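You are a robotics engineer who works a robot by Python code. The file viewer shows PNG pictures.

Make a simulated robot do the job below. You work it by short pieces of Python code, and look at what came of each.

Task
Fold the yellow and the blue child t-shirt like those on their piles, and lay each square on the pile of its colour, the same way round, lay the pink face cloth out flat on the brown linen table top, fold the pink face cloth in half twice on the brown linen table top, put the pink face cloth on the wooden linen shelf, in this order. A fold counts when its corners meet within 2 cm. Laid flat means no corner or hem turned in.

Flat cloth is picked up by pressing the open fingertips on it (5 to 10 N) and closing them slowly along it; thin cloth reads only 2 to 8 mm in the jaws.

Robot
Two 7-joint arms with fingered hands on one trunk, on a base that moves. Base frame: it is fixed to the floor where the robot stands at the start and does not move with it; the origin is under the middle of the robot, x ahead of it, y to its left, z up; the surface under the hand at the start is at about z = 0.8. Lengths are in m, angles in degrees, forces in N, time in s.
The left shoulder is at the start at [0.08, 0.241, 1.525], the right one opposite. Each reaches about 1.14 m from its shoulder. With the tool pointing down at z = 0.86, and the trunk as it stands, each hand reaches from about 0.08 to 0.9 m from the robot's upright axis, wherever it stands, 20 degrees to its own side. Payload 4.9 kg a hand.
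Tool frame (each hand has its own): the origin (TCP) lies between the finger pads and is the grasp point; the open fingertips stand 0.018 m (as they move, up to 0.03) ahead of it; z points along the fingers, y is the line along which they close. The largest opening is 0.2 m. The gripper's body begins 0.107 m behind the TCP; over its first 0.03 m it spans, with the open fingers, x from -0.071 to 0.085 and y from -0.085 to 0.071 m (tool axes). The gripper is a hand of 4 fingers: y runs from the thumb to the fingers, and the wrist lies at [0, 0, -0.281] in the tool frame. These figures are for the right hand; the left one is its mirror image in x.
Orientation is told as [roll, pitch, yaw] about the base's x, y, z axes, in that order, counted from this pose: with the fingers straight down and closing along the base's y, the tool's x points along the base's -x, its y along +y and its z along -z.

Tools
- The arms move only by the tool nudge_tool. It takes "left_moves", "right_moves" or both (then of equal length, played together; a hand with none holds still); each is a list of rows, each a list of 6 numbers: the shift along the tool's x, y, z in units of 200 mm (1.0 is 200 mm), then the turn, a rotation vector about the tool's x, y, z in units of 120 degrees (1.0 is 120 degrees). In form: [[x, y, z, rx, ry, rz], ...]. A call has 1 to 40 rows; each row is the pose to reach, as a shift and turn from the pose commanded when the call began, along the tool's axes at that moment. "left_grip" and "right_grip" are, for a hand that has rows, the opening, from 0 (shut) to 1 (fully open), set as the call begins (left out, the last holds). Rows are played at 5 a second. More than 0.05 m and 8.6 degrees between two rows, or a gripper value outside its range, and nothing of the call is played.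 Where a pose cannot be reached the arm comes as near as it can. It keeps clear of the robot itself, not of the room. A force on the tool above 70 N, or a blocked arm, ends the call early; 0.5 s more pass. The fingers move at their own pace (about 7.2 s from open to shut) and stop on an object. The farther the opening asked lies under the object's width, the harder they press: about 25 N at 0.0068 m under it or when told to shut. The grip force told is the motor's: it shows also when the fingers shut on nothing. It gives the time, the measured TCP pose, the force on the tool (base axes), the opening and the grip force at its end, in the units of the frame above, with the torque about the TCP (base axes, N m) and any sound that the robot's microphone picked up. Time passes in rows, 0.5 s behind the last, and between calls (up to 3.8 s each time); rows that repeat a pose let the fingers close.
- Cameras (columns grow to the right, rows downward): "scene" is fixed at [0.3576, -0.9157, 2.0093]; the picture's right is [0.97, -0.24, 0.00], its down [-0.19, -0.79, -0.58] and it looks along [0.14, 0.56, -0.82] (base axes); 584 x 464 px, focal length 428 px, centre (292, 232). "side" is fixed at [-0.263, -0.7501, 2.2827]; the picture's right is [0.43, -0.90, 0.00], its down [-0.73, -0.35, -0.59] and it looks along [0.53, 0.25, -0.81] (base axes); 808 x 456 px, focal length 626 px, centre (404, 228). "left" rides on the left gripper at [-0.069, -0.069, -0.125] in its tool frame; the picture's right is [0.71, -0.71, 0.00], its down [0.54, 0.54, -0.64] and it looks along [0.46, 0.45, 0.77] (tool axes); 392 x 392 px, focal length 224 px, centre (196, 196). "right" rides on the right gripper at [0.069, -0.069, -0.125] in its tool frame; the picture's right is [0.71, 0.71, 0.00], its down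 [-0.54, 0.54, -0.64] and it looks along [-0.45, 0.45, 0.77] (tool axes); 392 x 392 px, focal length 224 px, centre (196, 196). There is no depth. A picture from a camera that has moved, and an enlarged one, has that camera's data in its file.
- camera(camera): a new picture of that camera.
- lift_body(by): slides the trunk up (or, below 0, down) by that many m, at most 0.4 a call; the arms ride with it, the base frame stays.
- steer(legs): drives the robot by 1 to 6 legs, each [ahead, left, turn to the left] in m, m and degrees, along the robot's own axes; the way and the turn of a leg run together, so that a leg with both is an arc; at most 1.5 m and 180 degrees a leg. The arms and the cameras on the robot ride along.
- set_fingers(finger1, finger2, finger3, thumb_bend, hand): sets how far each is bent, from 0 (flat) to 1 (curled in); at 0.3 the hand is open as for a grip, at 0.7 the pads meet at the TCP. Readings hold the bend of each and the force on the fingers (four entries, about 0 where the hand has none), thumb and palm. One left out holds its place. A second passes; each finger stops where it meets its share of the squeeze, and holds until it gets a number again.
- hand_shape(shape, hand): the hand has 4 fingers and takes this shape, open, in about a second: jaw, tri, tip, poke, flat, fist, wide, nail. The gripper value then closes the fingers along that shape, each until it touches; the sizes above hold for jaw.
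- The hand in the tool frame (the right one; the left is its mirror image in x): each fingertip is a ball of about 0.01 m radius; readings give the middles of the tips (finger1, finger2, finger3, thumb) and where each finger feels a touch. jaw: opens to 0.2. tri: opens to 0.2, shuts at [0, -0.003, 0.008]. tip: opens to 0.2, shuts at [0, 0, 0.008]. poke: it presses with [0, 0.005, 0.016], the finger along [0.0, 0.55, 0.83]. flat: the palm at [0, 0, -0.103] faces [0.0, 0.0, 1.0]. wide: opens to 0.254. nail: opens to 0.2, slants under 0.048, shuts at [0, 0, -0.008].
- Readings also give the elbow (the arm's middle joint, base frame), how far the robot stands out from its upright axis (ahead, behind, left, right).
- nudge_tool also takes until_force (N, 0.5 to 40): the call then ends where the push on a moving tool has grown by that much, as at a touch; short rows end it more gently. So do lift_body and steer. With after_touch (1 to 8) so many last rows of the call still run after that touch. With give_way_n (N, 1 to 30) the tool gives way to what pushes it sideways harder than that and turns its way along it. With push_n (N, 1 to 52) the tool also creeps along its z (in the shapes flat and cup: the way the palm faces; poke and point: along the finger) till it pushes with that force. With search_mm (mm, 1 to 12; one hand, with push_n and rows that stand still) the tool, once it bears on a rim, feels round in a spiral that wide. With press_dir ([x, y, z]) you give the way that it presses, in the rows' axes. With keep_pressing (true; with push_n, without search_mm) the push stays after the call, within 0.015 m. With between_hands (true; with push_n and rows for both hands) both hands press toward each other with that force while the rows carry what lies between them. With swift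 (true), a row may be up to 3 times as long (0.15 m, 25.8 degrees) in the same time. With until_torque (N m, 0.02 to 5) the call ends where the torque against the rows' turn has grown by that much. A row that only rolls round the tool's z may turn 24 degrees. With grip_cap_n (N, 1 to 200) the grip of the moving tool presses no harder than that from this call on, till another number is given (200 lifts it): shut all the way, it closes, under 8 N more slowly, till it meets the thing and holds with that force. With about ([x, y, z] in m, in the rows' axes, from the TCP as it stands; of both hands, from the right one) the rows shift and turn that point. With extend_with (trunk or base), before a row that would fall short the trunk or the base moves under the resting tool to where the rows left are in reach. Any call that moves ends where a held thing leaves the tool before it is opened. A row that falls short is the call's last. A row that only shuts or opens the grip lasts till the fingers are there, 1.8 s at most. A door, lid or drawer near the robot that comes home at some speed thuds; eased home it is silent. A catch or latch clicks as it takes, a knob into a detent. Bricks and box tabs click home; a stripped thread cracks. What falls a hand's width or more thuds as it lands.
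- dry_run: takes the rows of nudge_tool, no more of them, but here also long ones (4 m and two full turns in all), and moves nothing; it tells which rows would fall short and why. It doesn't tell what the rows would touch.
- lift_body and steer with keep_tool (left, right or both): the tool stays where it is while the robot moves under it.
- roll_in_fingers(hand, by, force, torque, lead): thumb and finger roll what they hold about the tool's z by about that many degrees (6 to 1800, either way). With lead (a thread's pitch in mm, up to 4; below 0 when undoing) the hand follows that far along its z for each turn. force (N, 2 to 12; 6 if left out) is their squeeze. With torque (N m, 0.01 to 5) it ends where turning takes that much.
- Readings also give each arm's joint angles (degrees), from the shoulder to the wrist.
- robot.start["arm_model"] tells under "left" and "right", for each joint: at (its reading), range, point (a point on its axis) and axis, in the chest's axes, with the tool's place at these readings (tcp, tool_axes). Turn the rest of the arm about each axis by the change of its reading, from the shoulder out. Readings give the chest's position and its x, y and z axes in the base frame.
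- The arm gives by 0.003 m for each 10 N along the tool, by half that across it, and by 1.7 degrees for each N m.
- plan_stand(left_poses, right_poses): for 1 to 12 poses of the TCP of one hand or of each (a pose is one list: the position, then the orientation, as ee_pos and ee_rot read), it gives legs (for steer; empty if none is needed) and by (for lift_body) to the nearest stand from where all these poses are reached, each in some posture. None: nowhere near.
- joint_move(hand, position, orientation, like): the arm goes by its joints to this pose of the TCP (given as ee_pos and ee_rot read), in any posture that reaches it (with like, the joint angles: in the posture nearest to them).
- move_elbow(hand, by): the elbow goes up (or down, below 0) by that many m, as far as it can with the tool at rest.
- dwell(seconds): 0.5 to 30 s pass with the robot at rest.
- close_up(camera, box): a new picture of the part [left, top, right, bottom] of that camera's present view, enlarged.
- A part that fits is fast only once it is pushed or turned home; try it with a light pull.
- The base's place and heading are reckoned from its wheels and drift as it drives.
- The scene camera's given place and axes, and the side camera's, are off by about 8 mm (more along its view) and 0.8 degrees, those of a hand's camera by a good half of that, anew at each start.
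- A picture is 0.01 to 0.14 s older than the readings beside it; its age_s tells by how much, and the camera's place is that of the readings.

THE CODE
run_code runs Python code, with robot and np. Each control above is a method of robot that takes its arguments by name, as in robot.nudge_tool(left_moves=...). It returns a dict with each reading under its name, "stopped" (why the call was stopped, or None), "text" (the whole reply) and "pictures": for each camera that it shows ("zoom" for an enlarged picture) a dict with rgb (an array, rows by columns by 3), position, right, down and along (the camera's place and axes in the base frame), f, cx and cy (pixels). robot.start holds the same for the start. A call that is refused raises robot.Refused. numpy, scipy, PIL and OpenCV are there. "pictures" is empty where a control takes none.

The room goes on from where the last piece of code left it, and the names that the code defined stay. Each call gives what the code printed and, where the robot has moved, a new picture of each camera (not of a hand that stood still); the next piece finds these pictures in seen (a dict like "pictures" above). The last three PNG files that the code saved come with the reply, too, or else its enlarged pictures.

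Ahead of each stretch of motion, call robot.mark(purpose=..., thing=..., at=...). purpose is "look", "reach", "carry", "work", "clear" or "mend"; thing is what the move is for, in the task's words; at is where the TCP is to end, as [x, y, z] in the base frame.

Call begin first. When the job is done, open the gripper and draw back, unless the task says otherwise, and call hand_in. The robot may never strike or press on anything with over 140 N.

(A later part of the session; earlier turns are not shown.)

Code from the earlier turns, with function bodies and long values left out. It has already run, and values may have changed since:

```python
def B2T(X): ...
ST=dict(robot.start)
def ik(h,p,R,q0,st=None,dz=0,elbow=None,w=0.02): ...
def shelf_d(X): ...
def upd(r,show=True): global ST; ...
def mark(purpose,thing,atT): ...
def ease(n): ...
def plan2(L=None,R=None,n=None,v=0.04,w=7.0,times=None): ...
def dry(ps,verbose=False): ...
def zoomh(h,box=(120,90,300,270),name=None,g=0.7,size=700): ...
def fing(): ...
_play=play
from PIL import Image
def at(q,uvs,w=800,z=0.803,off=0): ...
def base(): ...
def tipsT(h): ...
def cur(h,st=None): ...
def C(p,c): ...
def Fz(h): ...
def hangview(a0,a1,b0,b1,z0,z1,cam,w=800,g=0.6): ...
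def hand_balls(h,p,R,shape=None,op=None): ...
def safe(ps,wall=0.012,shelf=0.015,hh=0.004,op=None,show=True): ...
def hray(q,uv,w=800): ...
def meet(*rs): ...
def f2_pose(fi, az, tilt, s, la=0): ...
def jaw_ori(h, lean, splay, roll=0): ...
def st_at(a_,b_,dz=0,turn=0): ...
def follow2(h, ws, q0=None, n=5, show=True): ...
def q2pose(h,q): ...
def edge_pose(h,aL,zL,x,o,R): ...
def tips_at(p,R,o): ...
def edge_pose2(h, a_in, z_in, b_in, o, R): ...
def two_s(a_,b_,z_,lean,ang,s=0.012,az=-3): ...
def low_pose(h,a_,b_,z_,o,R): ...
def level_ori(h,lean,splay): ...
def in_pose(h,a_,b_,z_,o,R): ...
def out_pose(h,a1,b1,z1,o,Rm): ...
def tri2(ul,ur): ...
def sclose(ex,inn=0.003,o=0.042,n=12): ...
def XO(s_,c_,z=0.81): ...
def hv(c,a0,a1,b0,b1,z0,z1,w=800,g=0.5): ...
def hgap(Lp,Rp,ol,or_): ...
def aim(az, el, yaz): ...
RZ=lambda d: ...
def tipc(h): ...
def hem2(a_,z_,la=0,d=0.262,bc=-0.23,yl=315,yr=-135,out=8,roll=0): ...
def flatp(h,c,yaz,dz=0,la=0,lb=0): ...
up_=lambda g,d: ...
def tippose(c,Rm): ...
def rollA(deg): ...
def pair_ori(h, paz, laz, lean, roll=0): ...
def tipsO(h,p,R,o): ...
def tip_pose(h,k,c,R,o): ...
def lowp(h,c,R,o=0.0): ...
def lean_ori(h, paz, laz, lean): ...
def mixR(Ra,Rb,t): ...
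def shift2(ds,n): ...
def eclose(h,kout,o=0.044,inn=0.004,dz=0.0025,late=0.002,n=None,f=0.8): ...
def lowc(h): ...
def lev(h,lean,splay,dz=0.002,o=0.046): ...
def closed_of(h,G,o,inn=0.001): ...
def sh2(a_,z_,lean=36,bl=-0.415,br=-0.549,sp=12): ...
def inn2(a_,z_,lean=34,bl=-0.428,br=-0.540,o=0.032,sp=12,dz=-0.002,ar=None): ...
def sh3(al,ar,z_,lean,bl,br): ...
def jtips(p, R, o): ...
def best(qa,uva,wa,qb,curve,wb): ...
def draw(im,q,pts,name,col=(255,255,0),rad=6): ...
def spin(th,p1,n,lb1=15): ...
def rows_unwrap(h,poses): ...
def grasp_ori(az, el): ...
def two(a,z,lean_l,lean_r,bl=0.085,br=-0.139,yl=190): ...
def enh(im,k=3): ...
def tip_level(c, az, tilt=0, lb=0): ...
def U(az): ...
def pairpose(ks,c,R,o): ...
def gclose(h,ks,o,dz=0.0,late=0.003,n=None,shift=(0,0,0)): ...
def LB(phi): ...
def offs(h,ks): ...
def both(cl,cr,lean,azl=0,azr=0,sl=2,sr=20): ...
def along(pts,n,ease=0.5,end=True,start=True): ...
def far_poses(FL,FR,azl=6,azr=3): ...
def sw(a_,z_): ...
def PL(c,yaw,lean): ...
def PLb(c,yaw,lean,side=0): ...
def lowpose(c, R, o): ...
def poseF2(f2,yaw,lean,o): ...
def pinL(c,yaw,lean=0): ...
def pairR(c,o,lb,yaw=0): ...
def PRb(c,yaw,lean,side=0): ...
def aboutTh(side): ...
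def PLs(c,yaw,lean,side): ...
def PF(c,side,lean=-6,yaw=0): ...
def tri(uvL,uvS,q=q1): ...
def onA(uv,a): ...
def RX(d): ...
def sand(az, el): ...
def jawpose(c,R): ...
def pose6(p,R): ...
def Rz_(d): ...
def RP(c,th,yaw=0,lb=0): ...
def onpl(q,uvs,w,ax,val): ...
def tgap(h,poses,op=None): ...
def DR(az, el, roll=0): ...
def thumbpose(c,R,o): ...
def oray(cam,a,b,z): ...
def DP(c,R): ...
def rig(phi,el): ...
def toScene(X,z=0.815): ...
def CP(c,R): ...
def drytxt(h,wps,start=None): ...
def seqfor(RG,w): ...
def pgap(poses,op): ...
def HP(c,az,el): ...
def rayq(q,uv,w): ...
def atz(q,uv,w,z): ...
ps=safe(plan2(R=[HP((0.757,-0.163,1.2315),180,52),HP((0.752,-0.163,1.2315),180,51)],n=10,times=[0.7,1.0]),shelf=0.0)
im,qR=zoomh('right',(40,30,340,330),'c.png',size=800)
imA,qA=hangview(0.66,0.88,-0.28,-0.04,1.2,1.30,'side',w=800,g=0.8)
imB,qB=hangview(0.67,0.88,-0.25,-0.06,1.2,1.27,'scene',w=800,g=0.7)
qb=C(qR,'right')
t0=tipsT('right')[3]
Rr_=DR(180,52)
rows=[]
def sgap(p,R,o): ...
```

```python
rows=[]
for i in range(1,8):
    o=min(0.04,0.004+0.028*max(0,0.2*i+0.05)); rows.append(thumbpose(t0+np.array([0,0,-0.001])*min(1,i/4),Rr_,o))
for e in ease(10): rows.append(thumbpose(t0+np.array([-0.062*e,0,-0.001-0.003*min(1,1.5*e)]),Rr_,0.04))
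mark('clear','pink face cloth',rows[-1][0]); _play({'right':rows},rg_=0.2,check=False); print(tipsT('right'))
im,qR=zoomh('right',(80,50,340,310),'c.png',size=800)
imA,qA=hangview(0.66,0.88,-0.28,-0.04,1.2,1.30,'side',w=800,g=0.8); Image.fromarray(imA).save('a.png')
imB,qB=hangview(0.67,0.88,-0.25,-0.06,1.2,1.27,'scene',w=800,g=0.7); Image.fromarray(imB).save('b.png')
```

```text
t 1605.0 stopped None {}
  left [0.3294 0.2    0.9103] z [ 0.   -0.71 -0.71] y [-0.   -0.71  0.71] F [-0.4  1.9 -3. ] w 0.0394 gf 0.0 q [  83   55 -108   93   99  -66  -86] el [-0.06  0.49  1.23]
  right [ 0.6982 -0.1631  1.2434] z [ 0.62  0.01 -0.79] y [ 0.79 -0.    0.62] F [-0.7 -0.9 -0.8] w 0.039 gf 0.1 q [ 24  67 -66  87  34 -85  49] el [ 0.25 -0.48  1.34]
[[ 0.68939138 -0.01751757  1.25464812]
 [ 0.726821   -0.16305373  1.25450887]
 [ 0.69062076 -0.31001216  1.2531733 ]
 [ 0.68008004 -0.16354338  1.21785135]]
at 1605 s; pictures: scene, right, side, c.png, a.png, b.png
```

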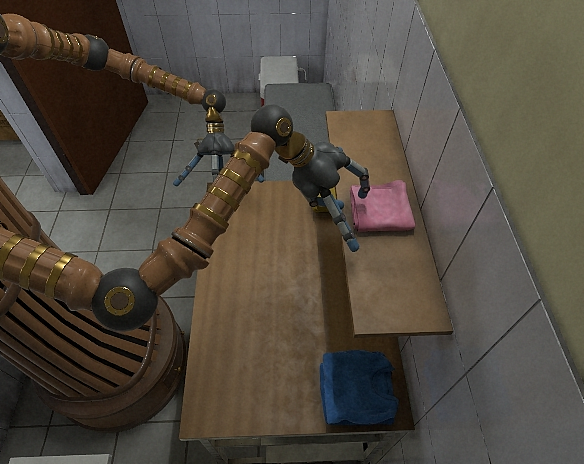

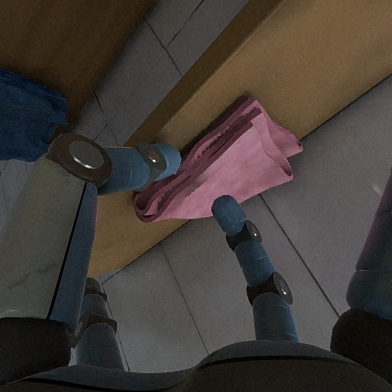

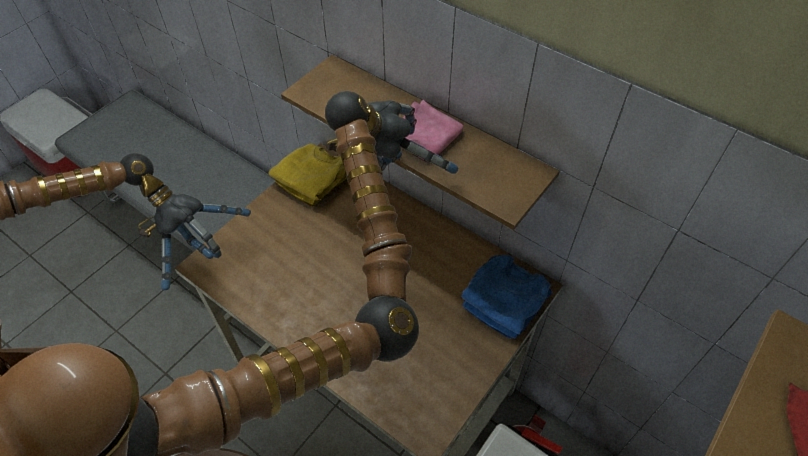

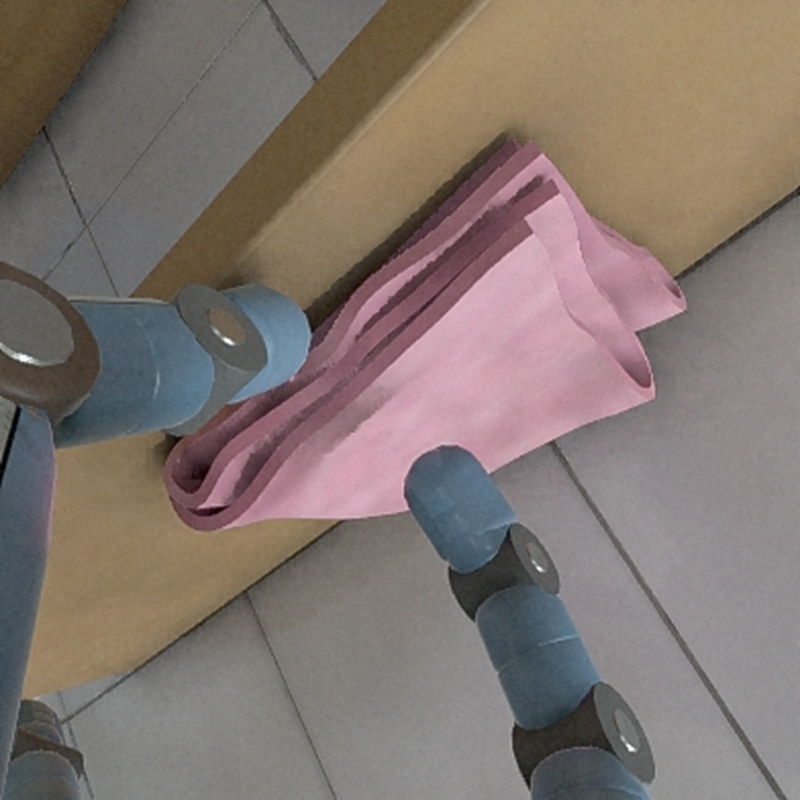

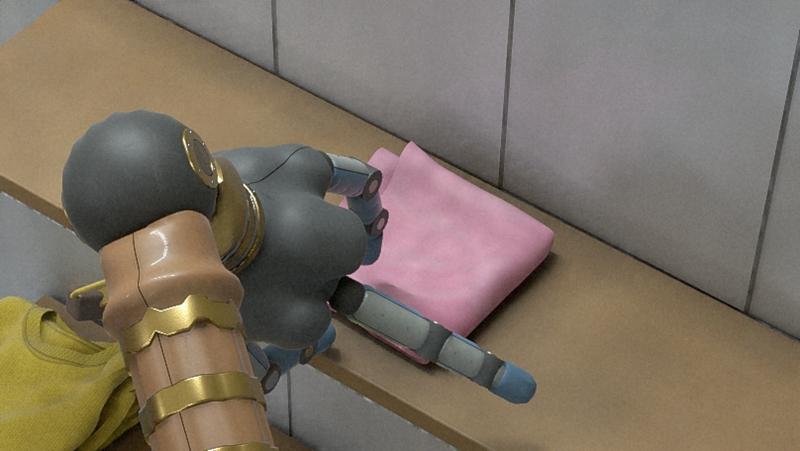

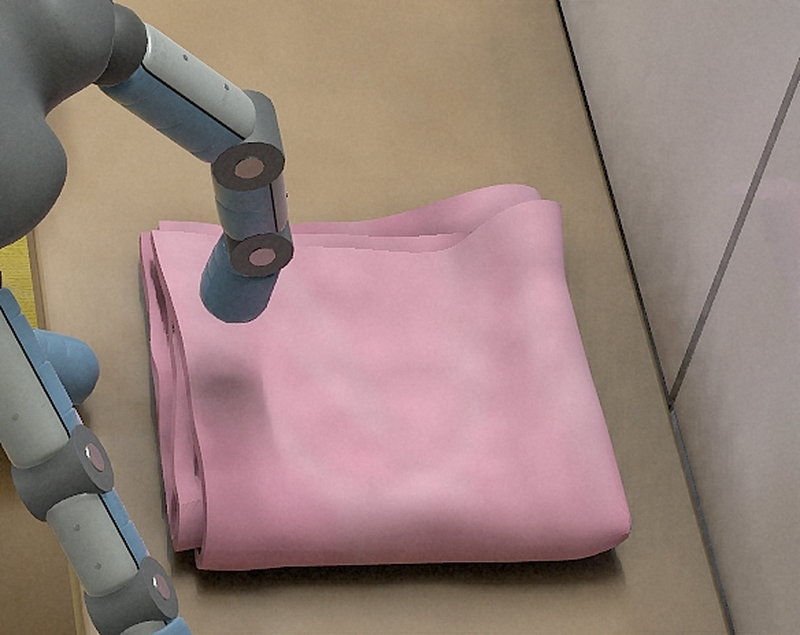

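```python
im,qR2=zoomh('right',(235,88,275,128),'c.png',size=800,g=0.6)
imB2,qB2=hangview(0.70,0.735,-0.115,-0.085,1.2,1.23,'scene',w=800,g=0.6); Image.fromarray(imB2).save('b.png')
qb=C(qR,'right')
print('lower nose',meet(hray(qb,(686,303)),rayq(qB,(538,190),800)),meet(rayq(qA,(384,148),800),rayq(qB,(520,184),800)))
print('upper nose',meet(hray(qb,(654,395)),rayq(qB,(560,203),800)),meet(rayq(qA,(411,141),800),rayq(qB,(558,202),800)))
```

```text
lower nose (array([ 0.8424, -0.0932,  1.2224]), [0.001, 0.001]) (array([ 0.8337, -0.098 ,  1.2321]), [0.0, 0.0])
upper nose (array([ 0.8396, -0.1201,  1.2448]), [0.0011, 0.0011]) (array([ 0.8406, -0.1159,  1.2428]), [0.0003, 0.0003])
at 1605 s; pictures: c.png, b.png
```

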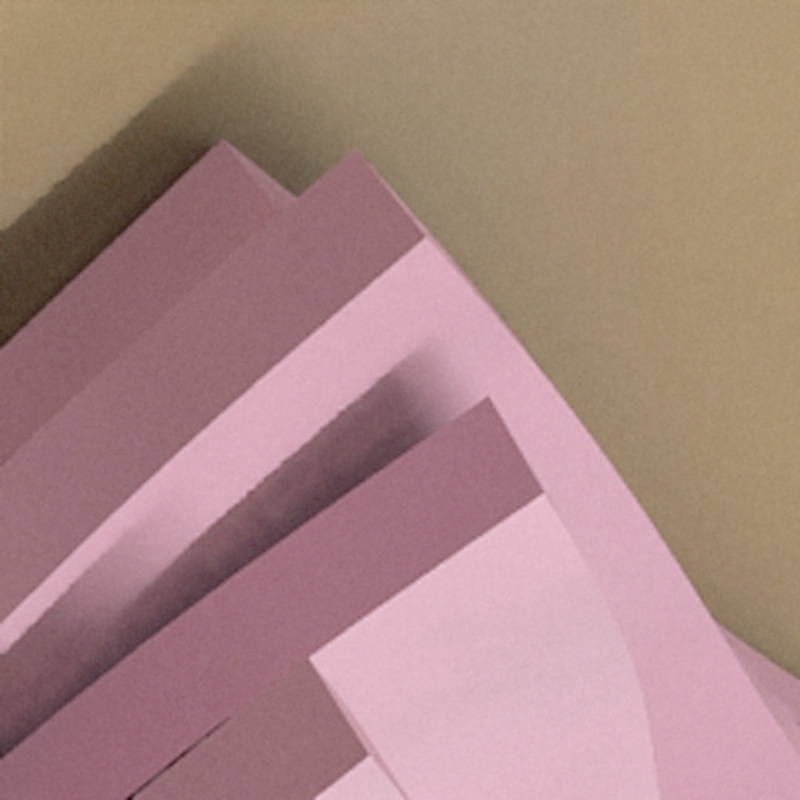

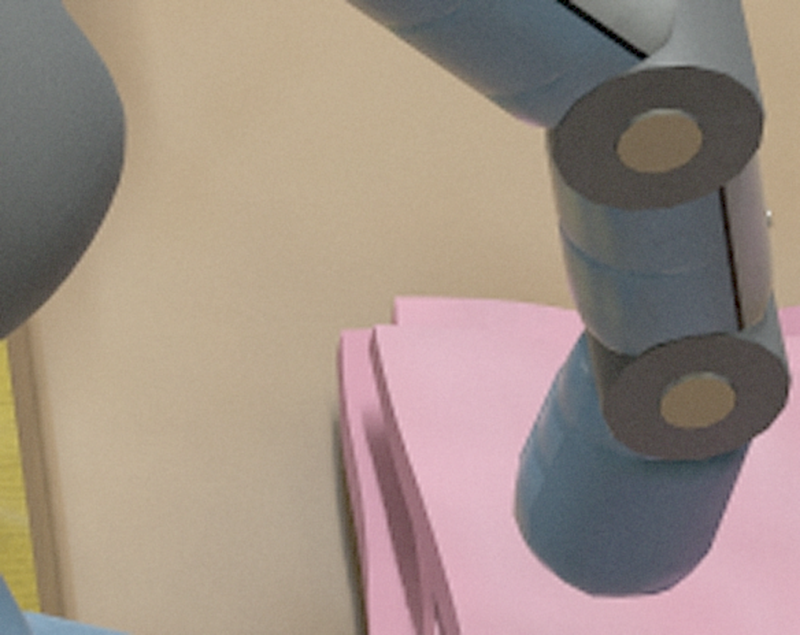

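```python
q2=C(qR2,'right'); P4=[]
for nm,r_,s_ in(('top',(368,757),(377,326)),('third',(545,492),(397,298)),('second',(425,237),(344,332))):
    X=meet(hray(q2,r_),rayq(qB2,s_,800)); print(nm,X); P4.append(X[0])
zs=P4[2][2]
b0=at(q2,[(224,140)],800,zs-0.0095)[0]; print('bottom (lower vertex)',b0,at(q2,[(224,140)],800,zs-0.008),at(q2,[(224,140)],800,zs-0.011),'second lower vertex',at(q2,[(355,151)],800,zs-0.004))
P4.append(b0); P4=np.array(P4); D=P4[:,None]-P4[None]; print(np.linalg.norm(D[...,:2],axis=-1).round(4))
```

```text
top (array([ 0.7118, -0.109 ,  1.2249]), [0.0003, 0.0003])
third (array([ 0.7157, -0.1   ,  1.2197]), [0.0003, 0.0003])
second (array([ 0.7108, -0.0981,  1.2122]), [0.0002, 0.0002])
bottom (lower vertex) [ 0.7128 -0.1014  1.2027] [[ 0.7105 -0.1013  1.2042]] [[ 0.7151 -0.1015  1.2012]] second lower vertex [[ 0.7101 -0.0984  1.2082]]
[[0.     0.0098 0.0109 0.0077]
 [0.0098 0.     0.0053 0.0032]
 [0.0109 0.0053 0.     0.0039]
 [0.0077 0.0032 0.0039 0.    ]]
at 1605 s; pictures: none, as the robot has not moved
```

```python
im,qR3=zoomh('right',(255,115,315,190),'c.png',size=720,g=0.7)
imB3,qB3=hangview(0.80,0.85,-0.13,-0.085,1.2,1.255,'scene',w=800,g=0.8); Image.fromarray(imB3).save('b.png')
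imA3,qA3=hangview(0.80,0.85,-0.13,-0.085,1.2,1.255,'side',w=800,g=0.8); Image.fromarray(imA3).save('a.png')
```

```text
at 1605 s; pictures: c.png, b.png, a.png
```

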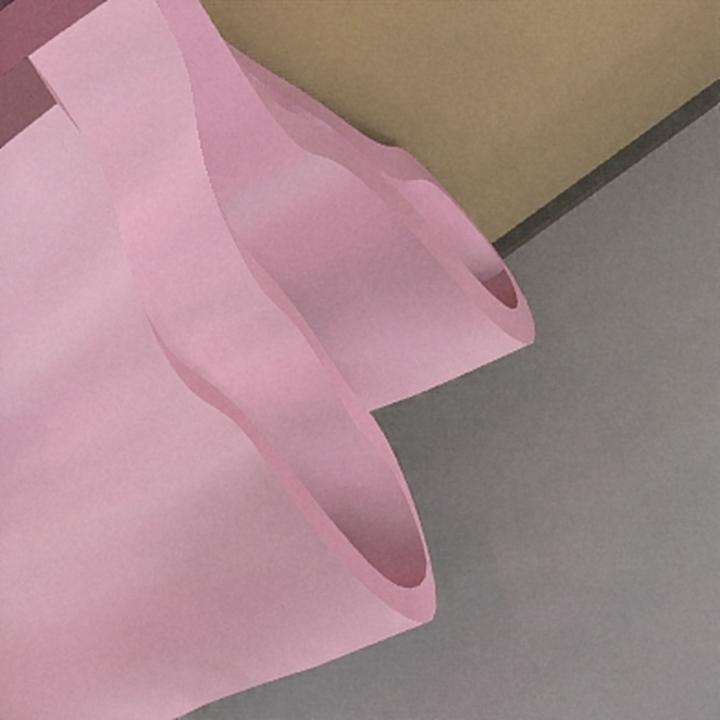

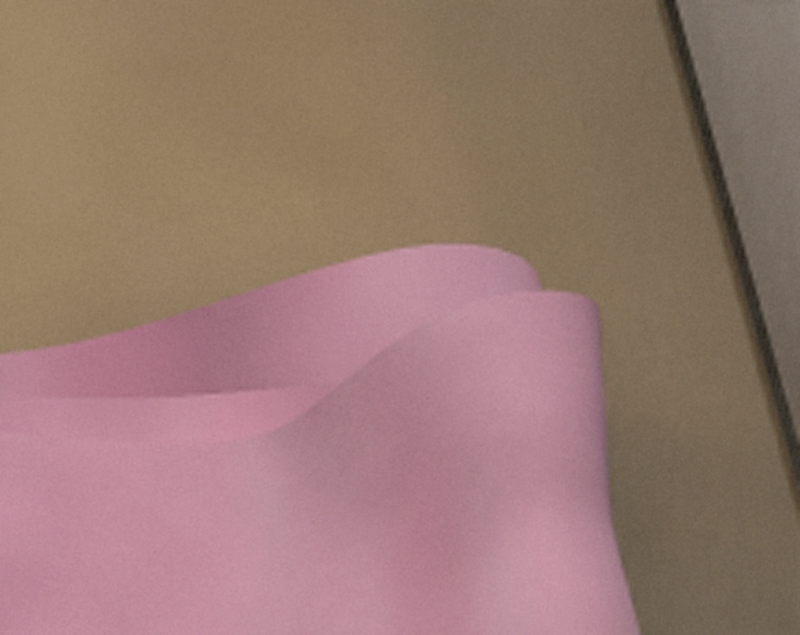

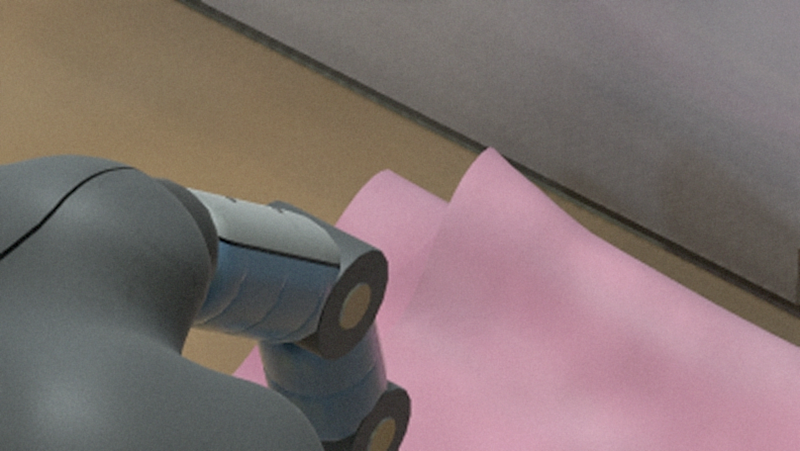

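```python
q3=C(qR3,'right'); print(B2T(q3['position']).round(3))
print('lower: nose',onpl(q3,[(480,235),(505,270)],720,0,0.843),'top',onpl(q3,[(532,343)],720,0,0.832),'bottom',onpl(q3,[(400,148)],720,0,0.83))
print('upper: nose',onpl(q3,[(395,450),(415,510)],720,0,0.841),'top',onpl(q3,[(433,620)],720,0,0.829),'dip',onpl(q3,[(240,410),(180,370)],720,0,0.807))
print('tops by scene+right',meet(hray(q3,(532,343),720),rayq(qB3,(460,244),800)),meet(hray(q3,(433,620),720),rayq(qB3,(530,291),800)))
print('shoulders by scene+side',meet(rayq(qA3,(387,169),800),rayq(qB3,(505,252),800)),meet(rayq(qA3,(490,147),800),rayq(qB3,(585,295),800)))
print('dip',meet(hray(q3,(200,385),720),rayq(qB3,(270,432),800)))
print('wall foot',atz(qB3,(700,130),800,1.202),atz(qB3,(790,450),800,1.202),at(q3,[(500,247),(719,88)],720,1.202))
```

```text
[ 0.569 -0.095  1.295]
lower: nose [[ 0.843  -0.0925  1.2092]
 [ 0.843  -0.0927  1.2145]] top [[ 0.832  -0.0952  1.2265]] bottom [[ 0.83   -0.0935  1.1991]]
upper: nose [[ 0.841  -0.1139  1.2253]
 [ 0.841  -0.1161  1.2327]] top [[ 0.829  -0.1205  1.2471]] dip [[ 0.807  -0.1217  1.2204]
 [ 0.807  -0.1244  1.2125]]
tops by scene+right (array([ 0.8332, -0.0946,  1.2269]), [0.001, 0.001]) (array([ 0.832 , -0.1203,  1.2471]), [0.0007, 0.0007])
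shoulders by scene+side (array([ 0.8395, -0.0922,  1.2248]), [0.0004, 0.0004]) (array([ 0.8397, -0.1169,  1.2439]), [0.0002, 0.0002])
dip (array([ 0.8072, -0.1203,  1.2192]), [0.0049, 0.0049])
wall foot [ 0.8748 -0.0525  1.202 ] [ 0.875  -0.1032  1.202 ] [[ 0.8753 -0.0913  1.202 ]
 [ 0.8753 -0.061   1.202 ]]
at 1605 s; pictures: none, as the robot has not moved
```

```python
q_=np.array(ST['right_joint angles'])
for c,el in(((0.803,-0.137,1.226),52),((0.773,-0.159,1.226),70),((0.785,-0.13,1.24),70)):
    p,R=thumbpose(c,DR(180,el),0.036); P,r=hand_balls('right',p,R,op=0.036)
    print('wall gap %.3f'%(0.875-P[:,0]-r).min())
    for dx in(0,0.05,0.10):
        x,Pj,err=ik('right',p-[dx,0,0],R,q_); print(el,dx,x.round(0),'%.4f'%err)
```

```text
wall gap 0.007
52 0 [  5.  77. -62.  47.  39. -69.  38.] 0.0000
52 0.05 [ 12.  73. -64.  64.  36. -77.  44.] 0.0000
52 0.1 [ 16.  70. -65.  77.  34. -83.  49.] 0.0000
wall gap 0.010
70 0 [ -8.  87. -54.  12.  48. -74.  18.] 0.0024
70 0.05 [  6.  78. -58.  48.  48. -87.  33.] 0.0000
70 0.1 [ 13.  74. -60.  65.  48. -93.  41.] 0.0000
wall gap -0.002
70 0 [-10.  88. -55.  11.  48. -73.  19.] 0.0128
70 0.05 [  1.  81. -57.  39.  48. -85.  31.] 0.0000
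70 0.1 [  8.  76. -59.  59.  48. -92.  40.] 0.0000
at 1605 s; pictures: none, as the robot has not moved
```

```python
pr0=cur('right')[0].copy()
mark('mend','pink face cloth',np.array([0.81,-0.137,1.25]))
r=upd(robot.steer(legs=[[0.08,0,0]],keep_tool='both')); print(base(),cur('right')[0]-pr0)
im,qR4=zoomh('right',(80,50,340,310),'c.png',size=800)
imB,qB=hangview(0.67,0.88,-0.25,-0.06,1.2,1.27,'scene',w=800,g=0.7); Image.fromarray(imB).save('b.png')
```

```text
t 1607.4 stopped None {}
  left [0.328  0.1998 0.9107] z [ 0.   -0.71 -0.71] y [-0.   -0.71  0.71] F [-0.9  1.5 -2.3] w 0.0394 gf 0.1 q [  94   56 -117  103   96  -64  -85] el [-0.06  0.5   1.24]
  right [ 0.6972 -0.1634  1.2437] z [ 0.62  0.01 -0.79] y [ 0.79 -0.    0.62] F [-0.7 -1.4 -0.7] w 0.039 gf 0.1 q [ 29  63 -68 102  32 -93  54] el [ 0.31 -0.51  1.31]
(np.float64(-0.147), np.float64(-0.105), 0.1) [-0.00095789 -0.00030406  0.0003    ]
at 1607 s; pictures: scene, side, c.png, b.png
```

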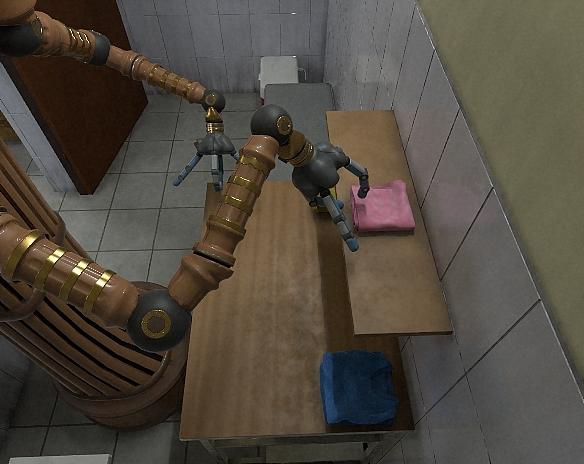

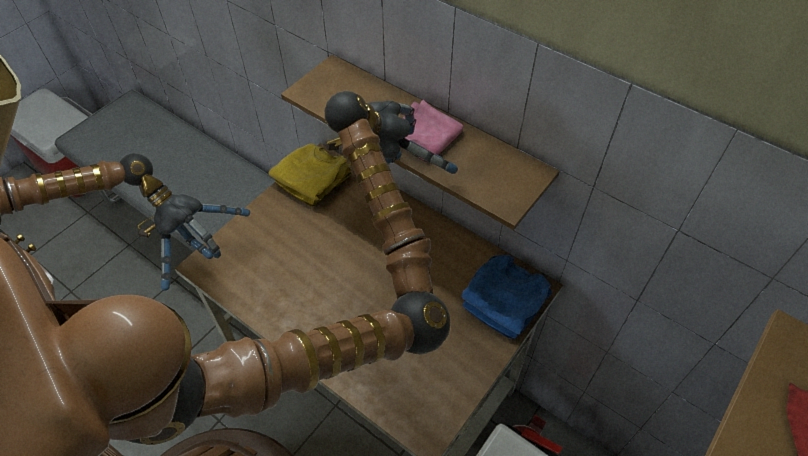

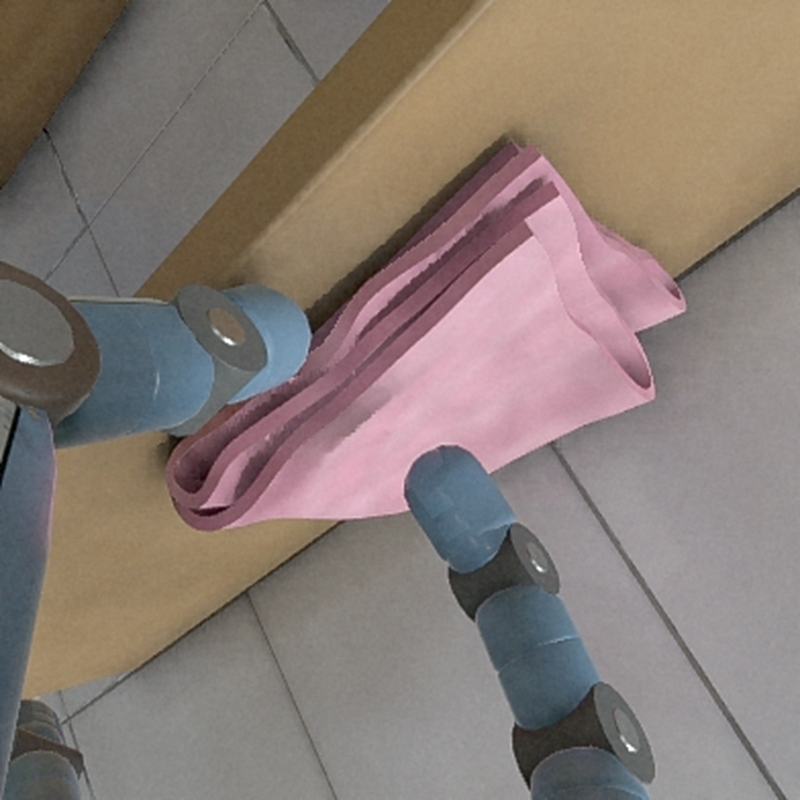

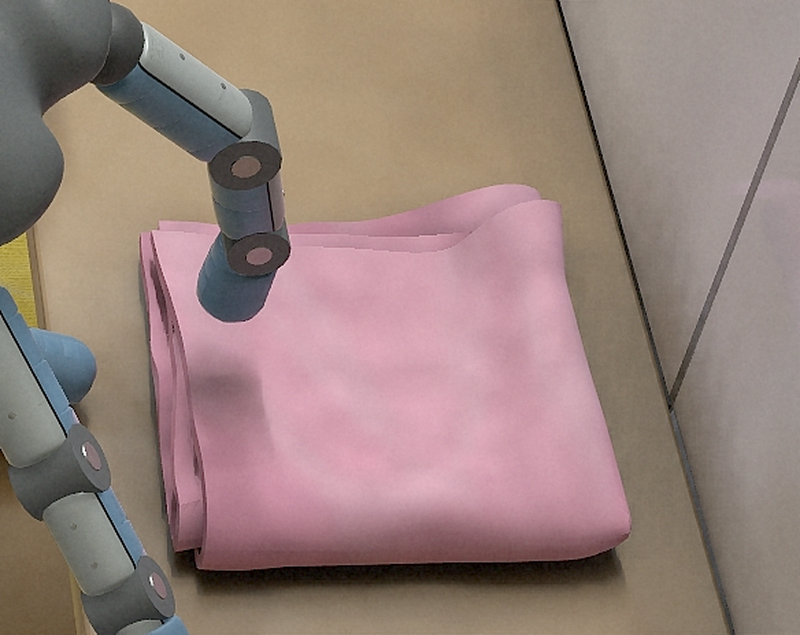

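```python
R52=DR(180,52); o=0.039
w=[thumbpose((0.688,-0.16,1.245),R52,o),thumbpose((0.75,-0.147,1.255),R52,o),thumbpose((0.797,-0.139,1.238),R52,o)]
ps=safe(plan2(R=w,n=12),wall=0.005,shelf=0.0)
mark('mend','pink face cloth',w[-1][0]); _play(ps)
F0=Fz('right')
rows=[thumbpose((0.797,-0.139,z),R52,o) for z in(1.234,1.231,1.229,1.2275,1.226,1.225,1.224,1.223)]
_play({'right':rows},check=False,until_force=5); print(F0,Fz('right'),tipsT('right')); fing()
im,qR4=zoomh('right',(100,60,320,280),'c.png',size=800)
imB,qB=hangview(0.67,0.88,-0.25,-0.06,1.2,1.27,'scene',w=800,g=0.7); Image.fromarray(imB).save('b.png')
```

```text
right 12 rows; wall gap 0.009 shelf gap 0.012 zmin 1.215
hand-hand gap 0.441
t 1610.1 stopped None {}
  left [0.3286 0.1996 0.9103] z [ 0.   -0.71 -0.71] y [-0.   -0.71  0.71] F [-0.5  1.4 -2.9] w 0.0394 gf 0.1 q [  94   56 -117  103   96  -64  -84] el [-0.06  0.5   1.24]
  right [ 0.8165 -0.1392  1.2617] z [ 0.61  0.   -0.79] y [ 0.79 -0.    0.61] F [-2.5 -1.8 -0.6] w 0.039 gf 0.0 q [ 18  71 -64  77  36 -83  47] el [ 0.35 -0.44  1.37]
t 1612.4 stopped None {}
  left [0.3285 0.1995 0.9104] z [ 0.   -0.71 -0.71] y [-0.   -0.71  0.71] F [-0.5  1.4 -2.8] w 0.0394 gf 0.1 q [  94   56 -117  103   96  -64  -85] el [-0.06  0.5   1.24]
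  right [ 0.8152 -0.1389  1.2482] z [ 0.61 -0.   -0.79] y [0.79 0.   0.61] F [-2.2 -1.7  2. ] w 0.0394 gf 0.1 q [ 18  70 -64  76  34 -82  47] el [ 0.35 -0.44  1.36]
-0.6 2.0 [[ 0.8064789   0.00684266  1.25798149]
 [ 0.84391196 -0.13868833  1.2591074 ]
 [ 0.80770866 -0.28565136  1.25956469]
 [ 0.79700456 -0.13815077  1.22461773]]
  left ff [0.0, 0.0, 0.0, 0.0, 0.1, 0.0] tips [[-145, 0, -12], [0, 30, 9], [145, 0, -13], [0, -29, 8]]
  right ff [0.1, 0.1, 0.0, 0.0, 0.0, 0.0] tips [[146, 0, -14], [0, 29, 9], [-147, 0, -13], [1, -29, 8]]
at 1612 s; pictures: scene, right, side, c.png, b.png
```

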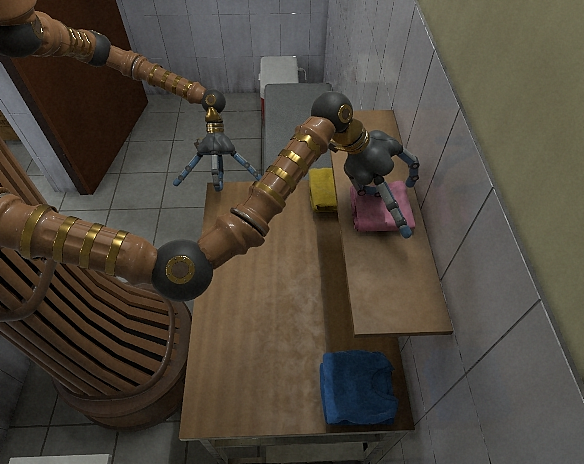

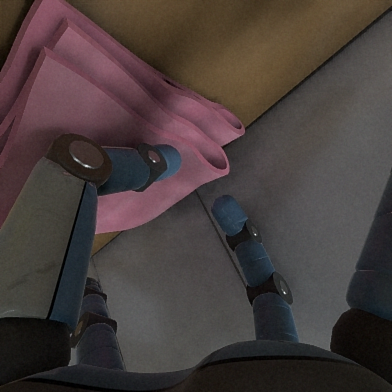

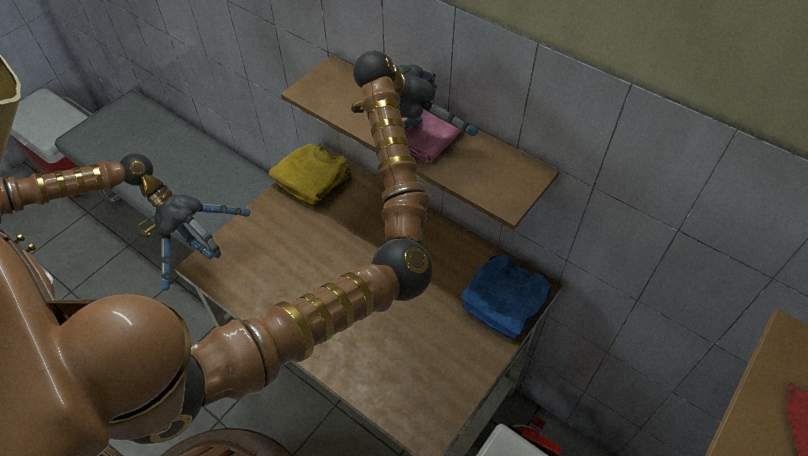

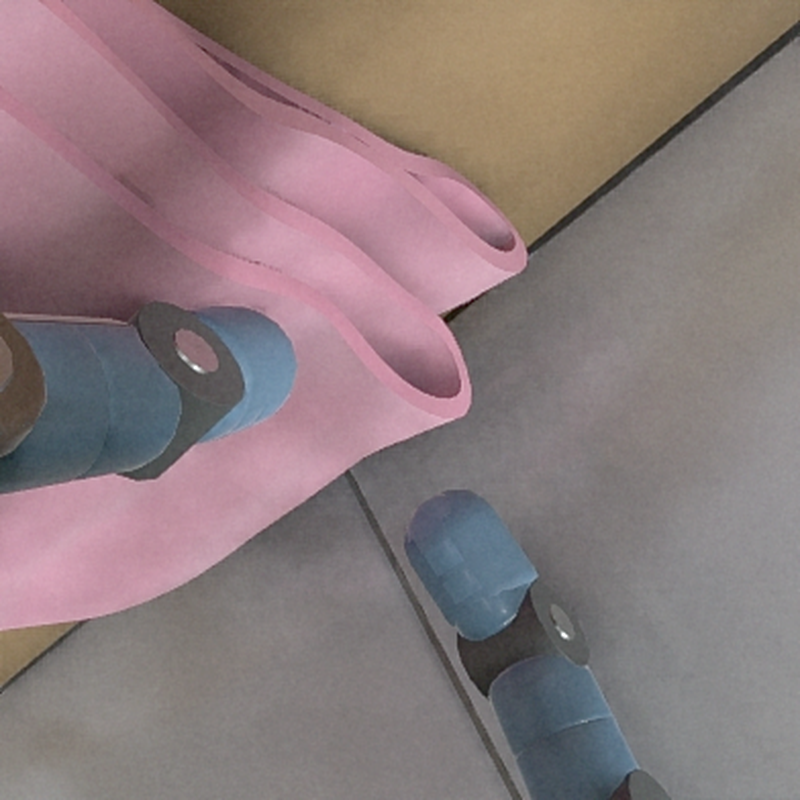

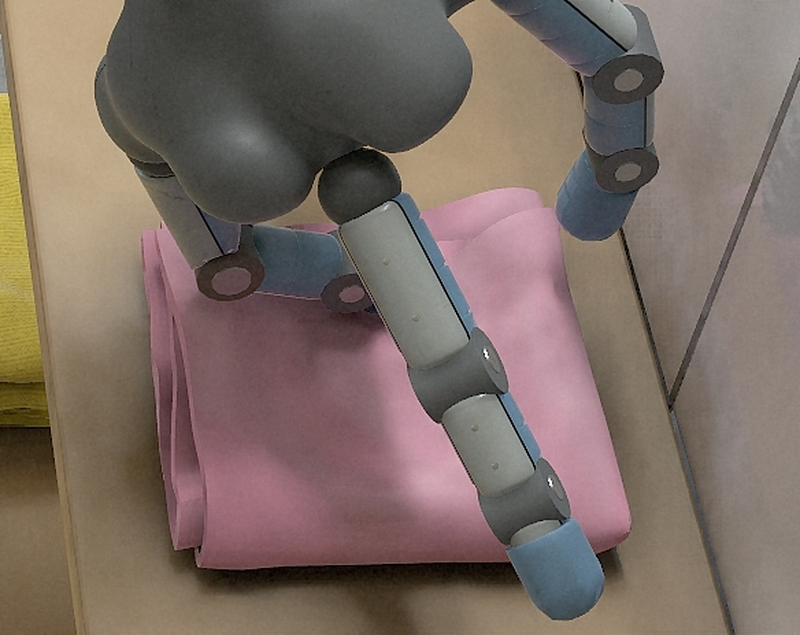

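```python
t0=tipsT('right')[3]; rows=[]
n=14
for i in range(1,n+1):
    s=min(1,i/10); e=s*s*(3-2*s); s2=np.clip((i-7)/7,0,1); e2=s2*s2*(3-2*s2)
    rows.append(thumbpose(t0+np.array([-0.031,-0.018,0])*e+np.array([0,0,0.003*e2]),DR(180,52+20*e2),0.039))
ps=safe({'right':rows},wall=0.004,shelf=-0.01)
_play(ps); print(tipsT('right')); fing()
im,qR4=zoomh('right',(100,60,320,280),'c.png',size=800)
imA,qA=hangview(0.66,0.88,-0.28,-0.04,1.2,1.30,'side',w=800,g=0.8); Image.fromarray(imA).save('a.png')
imB,qB=hangview(0.65,0.88,-0.27,-0.06,1.2,1.27,'scene',w=800,g=0.7); Image.fromarray(imB).save('b.png')
```

```text
right 14 rows; wall gap 0.010 shelf gap 0.006 zmin 1.212
hand-hand gap 0.484
t 1615.7 stopped None {}
  left [0.3285 0.1996 0.9104] z [ 0.   -0.71 -0.71] y [-0.   -0.71  0.71] F [-0.9  1.2 -2.6] w 0.0394 gf 0.1 q [  94   56 -117  103   96  -64  -84] el [-0.06  0.5   1.24]
  right [ 0.7914 -0.1561  1.2443] z [ 0.31  0.01 -0.95] y [ 0.95 -0.01  0.31] F [-2.3  0.7  1.2] w 0.0401 gf 0.0 q [ 13  75 -59  62  50 -94  38] el [ 0.37 -0.41  1.4 ]
[[ 0.78777356 -0.01043788  1.25808669]
 [ 0.82213667 -0.15613115  1.24487993]
 [ 0.78693666 -0.30292903  1.25585087]
 [ 0.76470484 -0.15540893  1.22747753]]
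  left ff [0.0, 0.0, 0.0, 0.0, 0.0, 0.0] tips [[-145, 0, -12], [0, 30, 9], [145, 0, -13], [0, -29, 8]]
  right ff [0.0, 0.1, 0.0, 0.1, 0.0, 0.0] tips [[146, 0, -14], [0, 29, 9], [-147, 0, -13], [0, -31, 8]]
at 1616 s; pictures: scene, right, side, c.png, a.png, b.png
```

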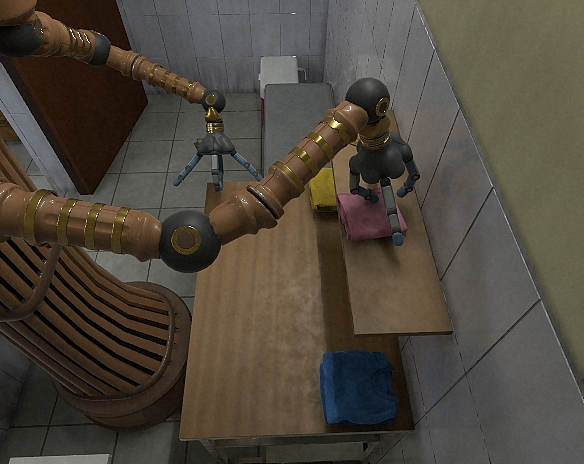

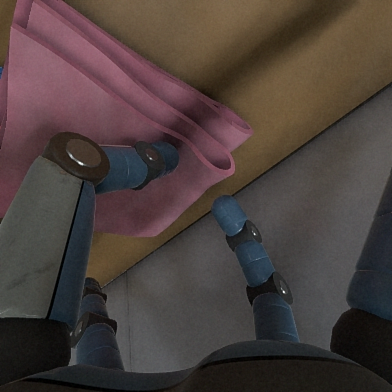

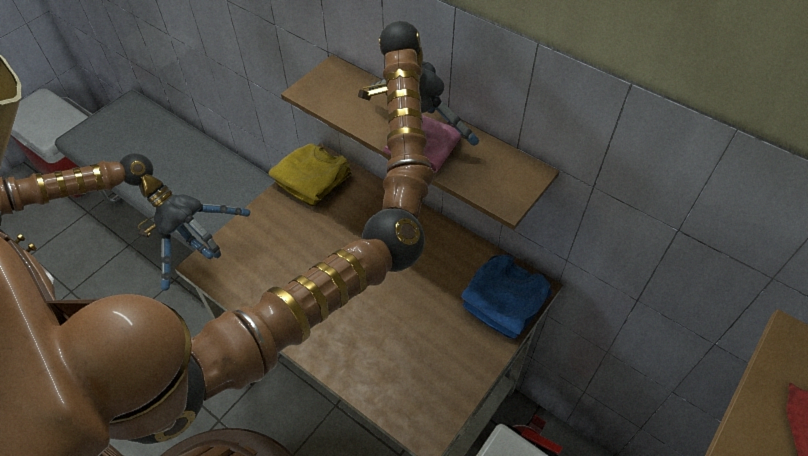

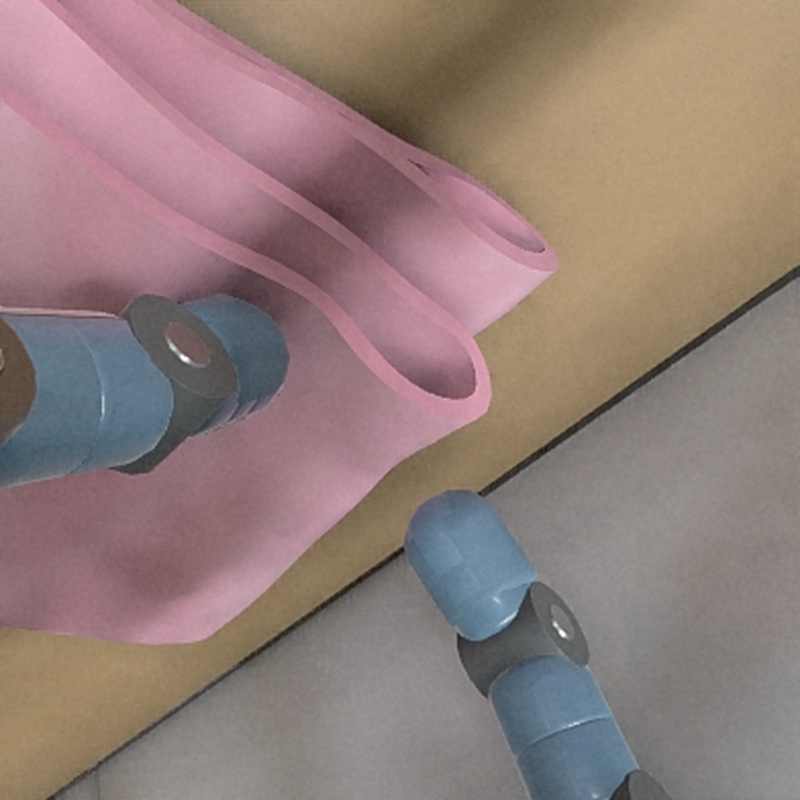

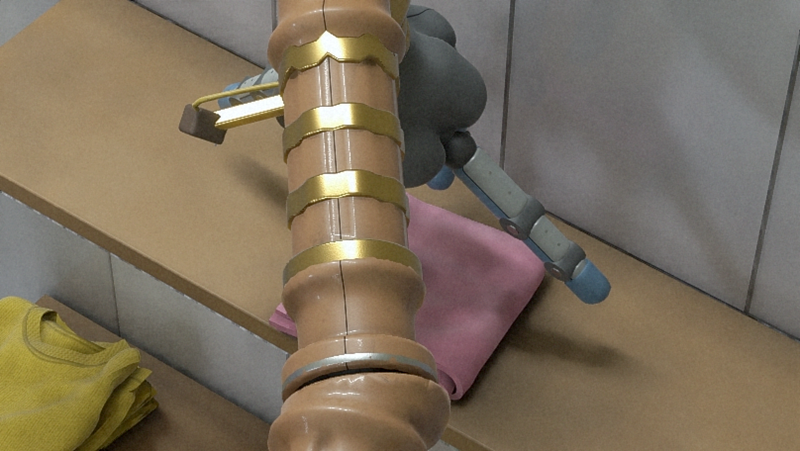

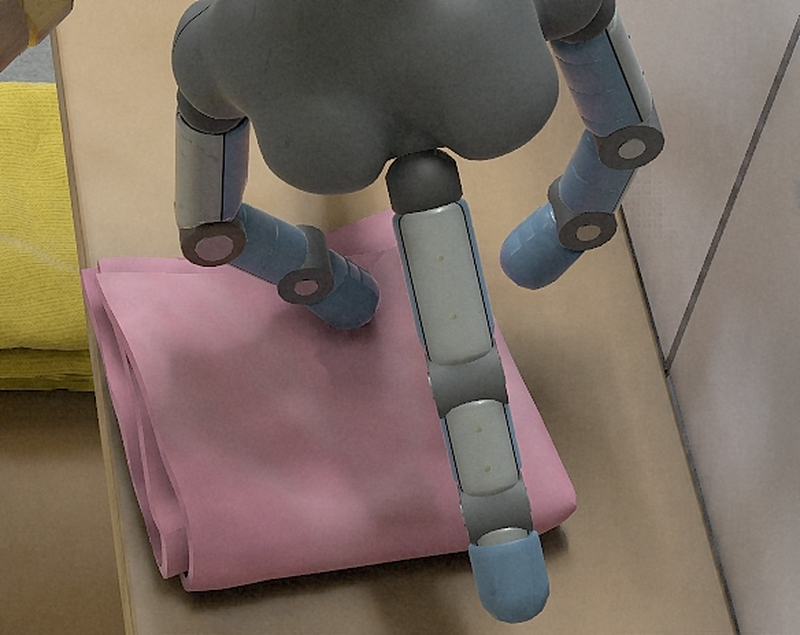

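```python
q4=C(qR4,'right'); print(B2T(q4['position']).round(3))
print('nose at pinch',atz(qB,(492,310),800,1.230),atz(qB,(492,310),800,1.236))
for a_ in(0.795,0.80,0.805): print(a_,'silh',onpl(q4,[(488,410),(400,462),(350,510)],800,0,a_)[:,1:].tolist(),'loop top',onpl(q4,[(445,418)],800,0,a_-0.01).tolist())
print('lower end',at(q4,[(557,266)],800,1.222),'upper end',at(q4,[(490,405)],800,1.24))
t0=tipsT('right')[3]; rows=[]
for i in range(1,11):
    o=max(0.002,0.04-0.028*(0.2*i+0.15)); s=np.clip((0.028-o)/0.026,0,1)
    rows.append(thumbpose(t0+np.array([0.0115*s,0,0.0045*s]),DR(180,72+9*min(1,i/3)),o))
    P,r=hand_balls('right',*rows[-1],op=max(0.002,0.04-0.028*0.2*i)); print(i,round(o,3),tips_at(*rows[-1],o)[[1,3]][:,[0,2]].round(3).tolist(),'wall %.3f'%(0.875-P[:,0]-r).min())
print(dry({'right':rows}))
```

```text
[ 0.688 -0.088  1.338]
nose at pinch [ 0.8096 -0.1628  1.23  ] [ 0.8075 -0.1679  1.236 ]
0.795 silh [[-0.1268, 1.2468], [-0.147, 1.2436], [-0.1611, 1.2455]] loop top [[0.785, -0.1305, 1.2509]]
0.8 silh [[-0.1287, 1.2425], [-0.1497, 1.2393], [-0.1645, 1.2411]] loop top [[0.79, -0.1328, 1.2464]]
0.805 silh [[-0.1305, 1.2383], [-0.1525, 1.2349], [-0.1679, 1.2368]] loop top [[0.795, -0.135, 1.242]]
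lower end [[ 0.8032 -0.1056  1.222 ]] upper end [[ 0.8022 -0.1287  1.24  ]]
1 0.03 [[0.813, 1.24], [0.765, 1.227]] wall 0.015
2 0.025 [[0.81, 1.237], [0.766, 1.228]] wall 0.013
3 0.019 [[0.807, 1.235], [0.769, 1.229]] wall 0.011
4 0.013 [[0.804, 1.235], [0.771, 1.23]] wall 0.013
5 0.008 [[0.801, 1.235], [0.774, 1.231]] wall 0.014
6 0.002 [[0.798, 1.235], [0.776, 1.232]] wall 0.016
7 0.002 [[0.798, 1.235], [0.776, 1.232]] wall 0.017
8 0.002 [[0.798, 1.235], [0.776, 1.232]] wall 0.017
9 0.002 [[0.798, 1.235], [0.776, 1.232]] wall 0.017
10 0.002 [[0.798, 1.235], [0.776, 1.232]] wall 0.017
True
at 1616 s; pictures: scene, side
```

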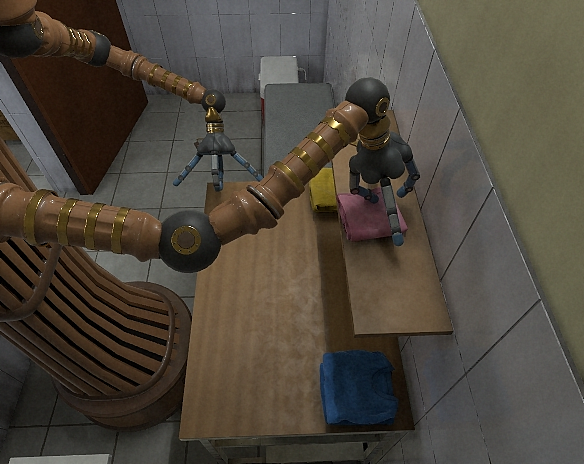

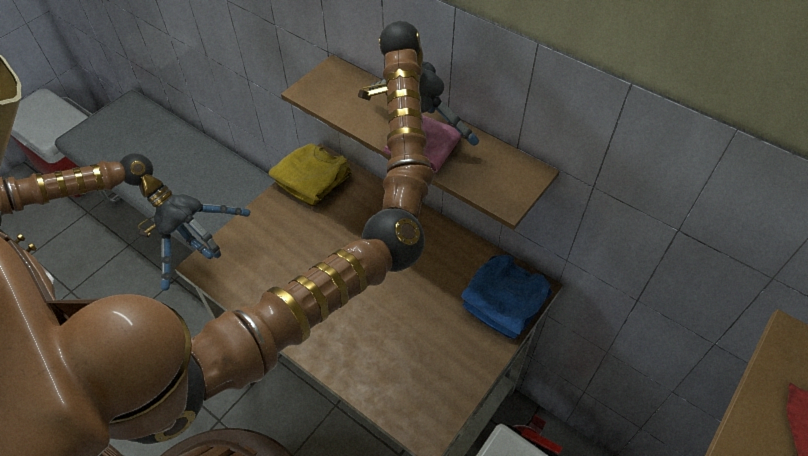

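```python
t0=tipsT('right')[3]; rows=[]
for i,e in enumerate(ease(7)):
    s=min(1,e*1.5); rows.append(thumbpose(t0+np.array([-0.012*s,-0.004*s,0.0]),DR(180,72+15*e),0.04))
print([round(float((0.875-P[:,0]-r).min()),3) for P,r in[hand_balls('right',*x,op=0.04) for x in rows]])
_play(safe({'right':rows},wall=0.002,shelf=-0.01)); print(tipsT('right')); fing()
im,qR4=zoomh('right',(100,60,320,280),'c.png',size=800)
imB,qB=hangview(0.65,0.88,-0.27,-0.06,1.2,1.27,'scene',w=800,g=0.7); Image.fromarray(imB).save('b.png')
```

```text
[0.012, 0.012, 0.012, 0.012, 0.01, 0.008, 0.006]
right 7 rows; wall gap 0.004 shelf gap 0.011 zmin 1.217
hand-hand gap 0.478
t 1617.6 stopped None {}
  left [0.3286 0.1996 0.9104] z [ 0.   -0.71 -0.71] y [-0.   -0.71  0.71] F [-0.8  1.3 -2.7] w 0.0394 gf 0.1 q [  94   56 -117  103   96  -64  -84] el [-0.06  0.5   1.24]
  right [ 0.7833 -0.1594  1.2365] z [ 0.05  0.   -1.  ] y [1.   0.01 0.05] F [-0.8 -0.1  2. ] w 0.0384 gf 0.0 q [  3  82 -57  37  56 -99  27] el [ 0.38 -0.34  1.46]
[[ 0.78161745 -0.01371198  1.24996943]
 [ 0.81315285 -0.15914885  1.22910309]
 [ 0.78376972 -0.30620472  1.24960246]
 [ 0.75369415 -0.15986019  1.22678408]]
  left ff [0.1, 0.0, 0.0, 0.0, 0.0, 0.0] tips [[-145, 0, -12], [0, 30, 9], [145, 0, -13], [0, -29, 8]]
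  right ff [0.1, 0.0, 0.1, 0.1, 0.0, 0.0] tips [[146, 0, -14], [0, 29, 9], [-147, 0, -13], [0, -30, 8]]
at 1618 s; pictures: scene, right, side, c.png, b.png
```

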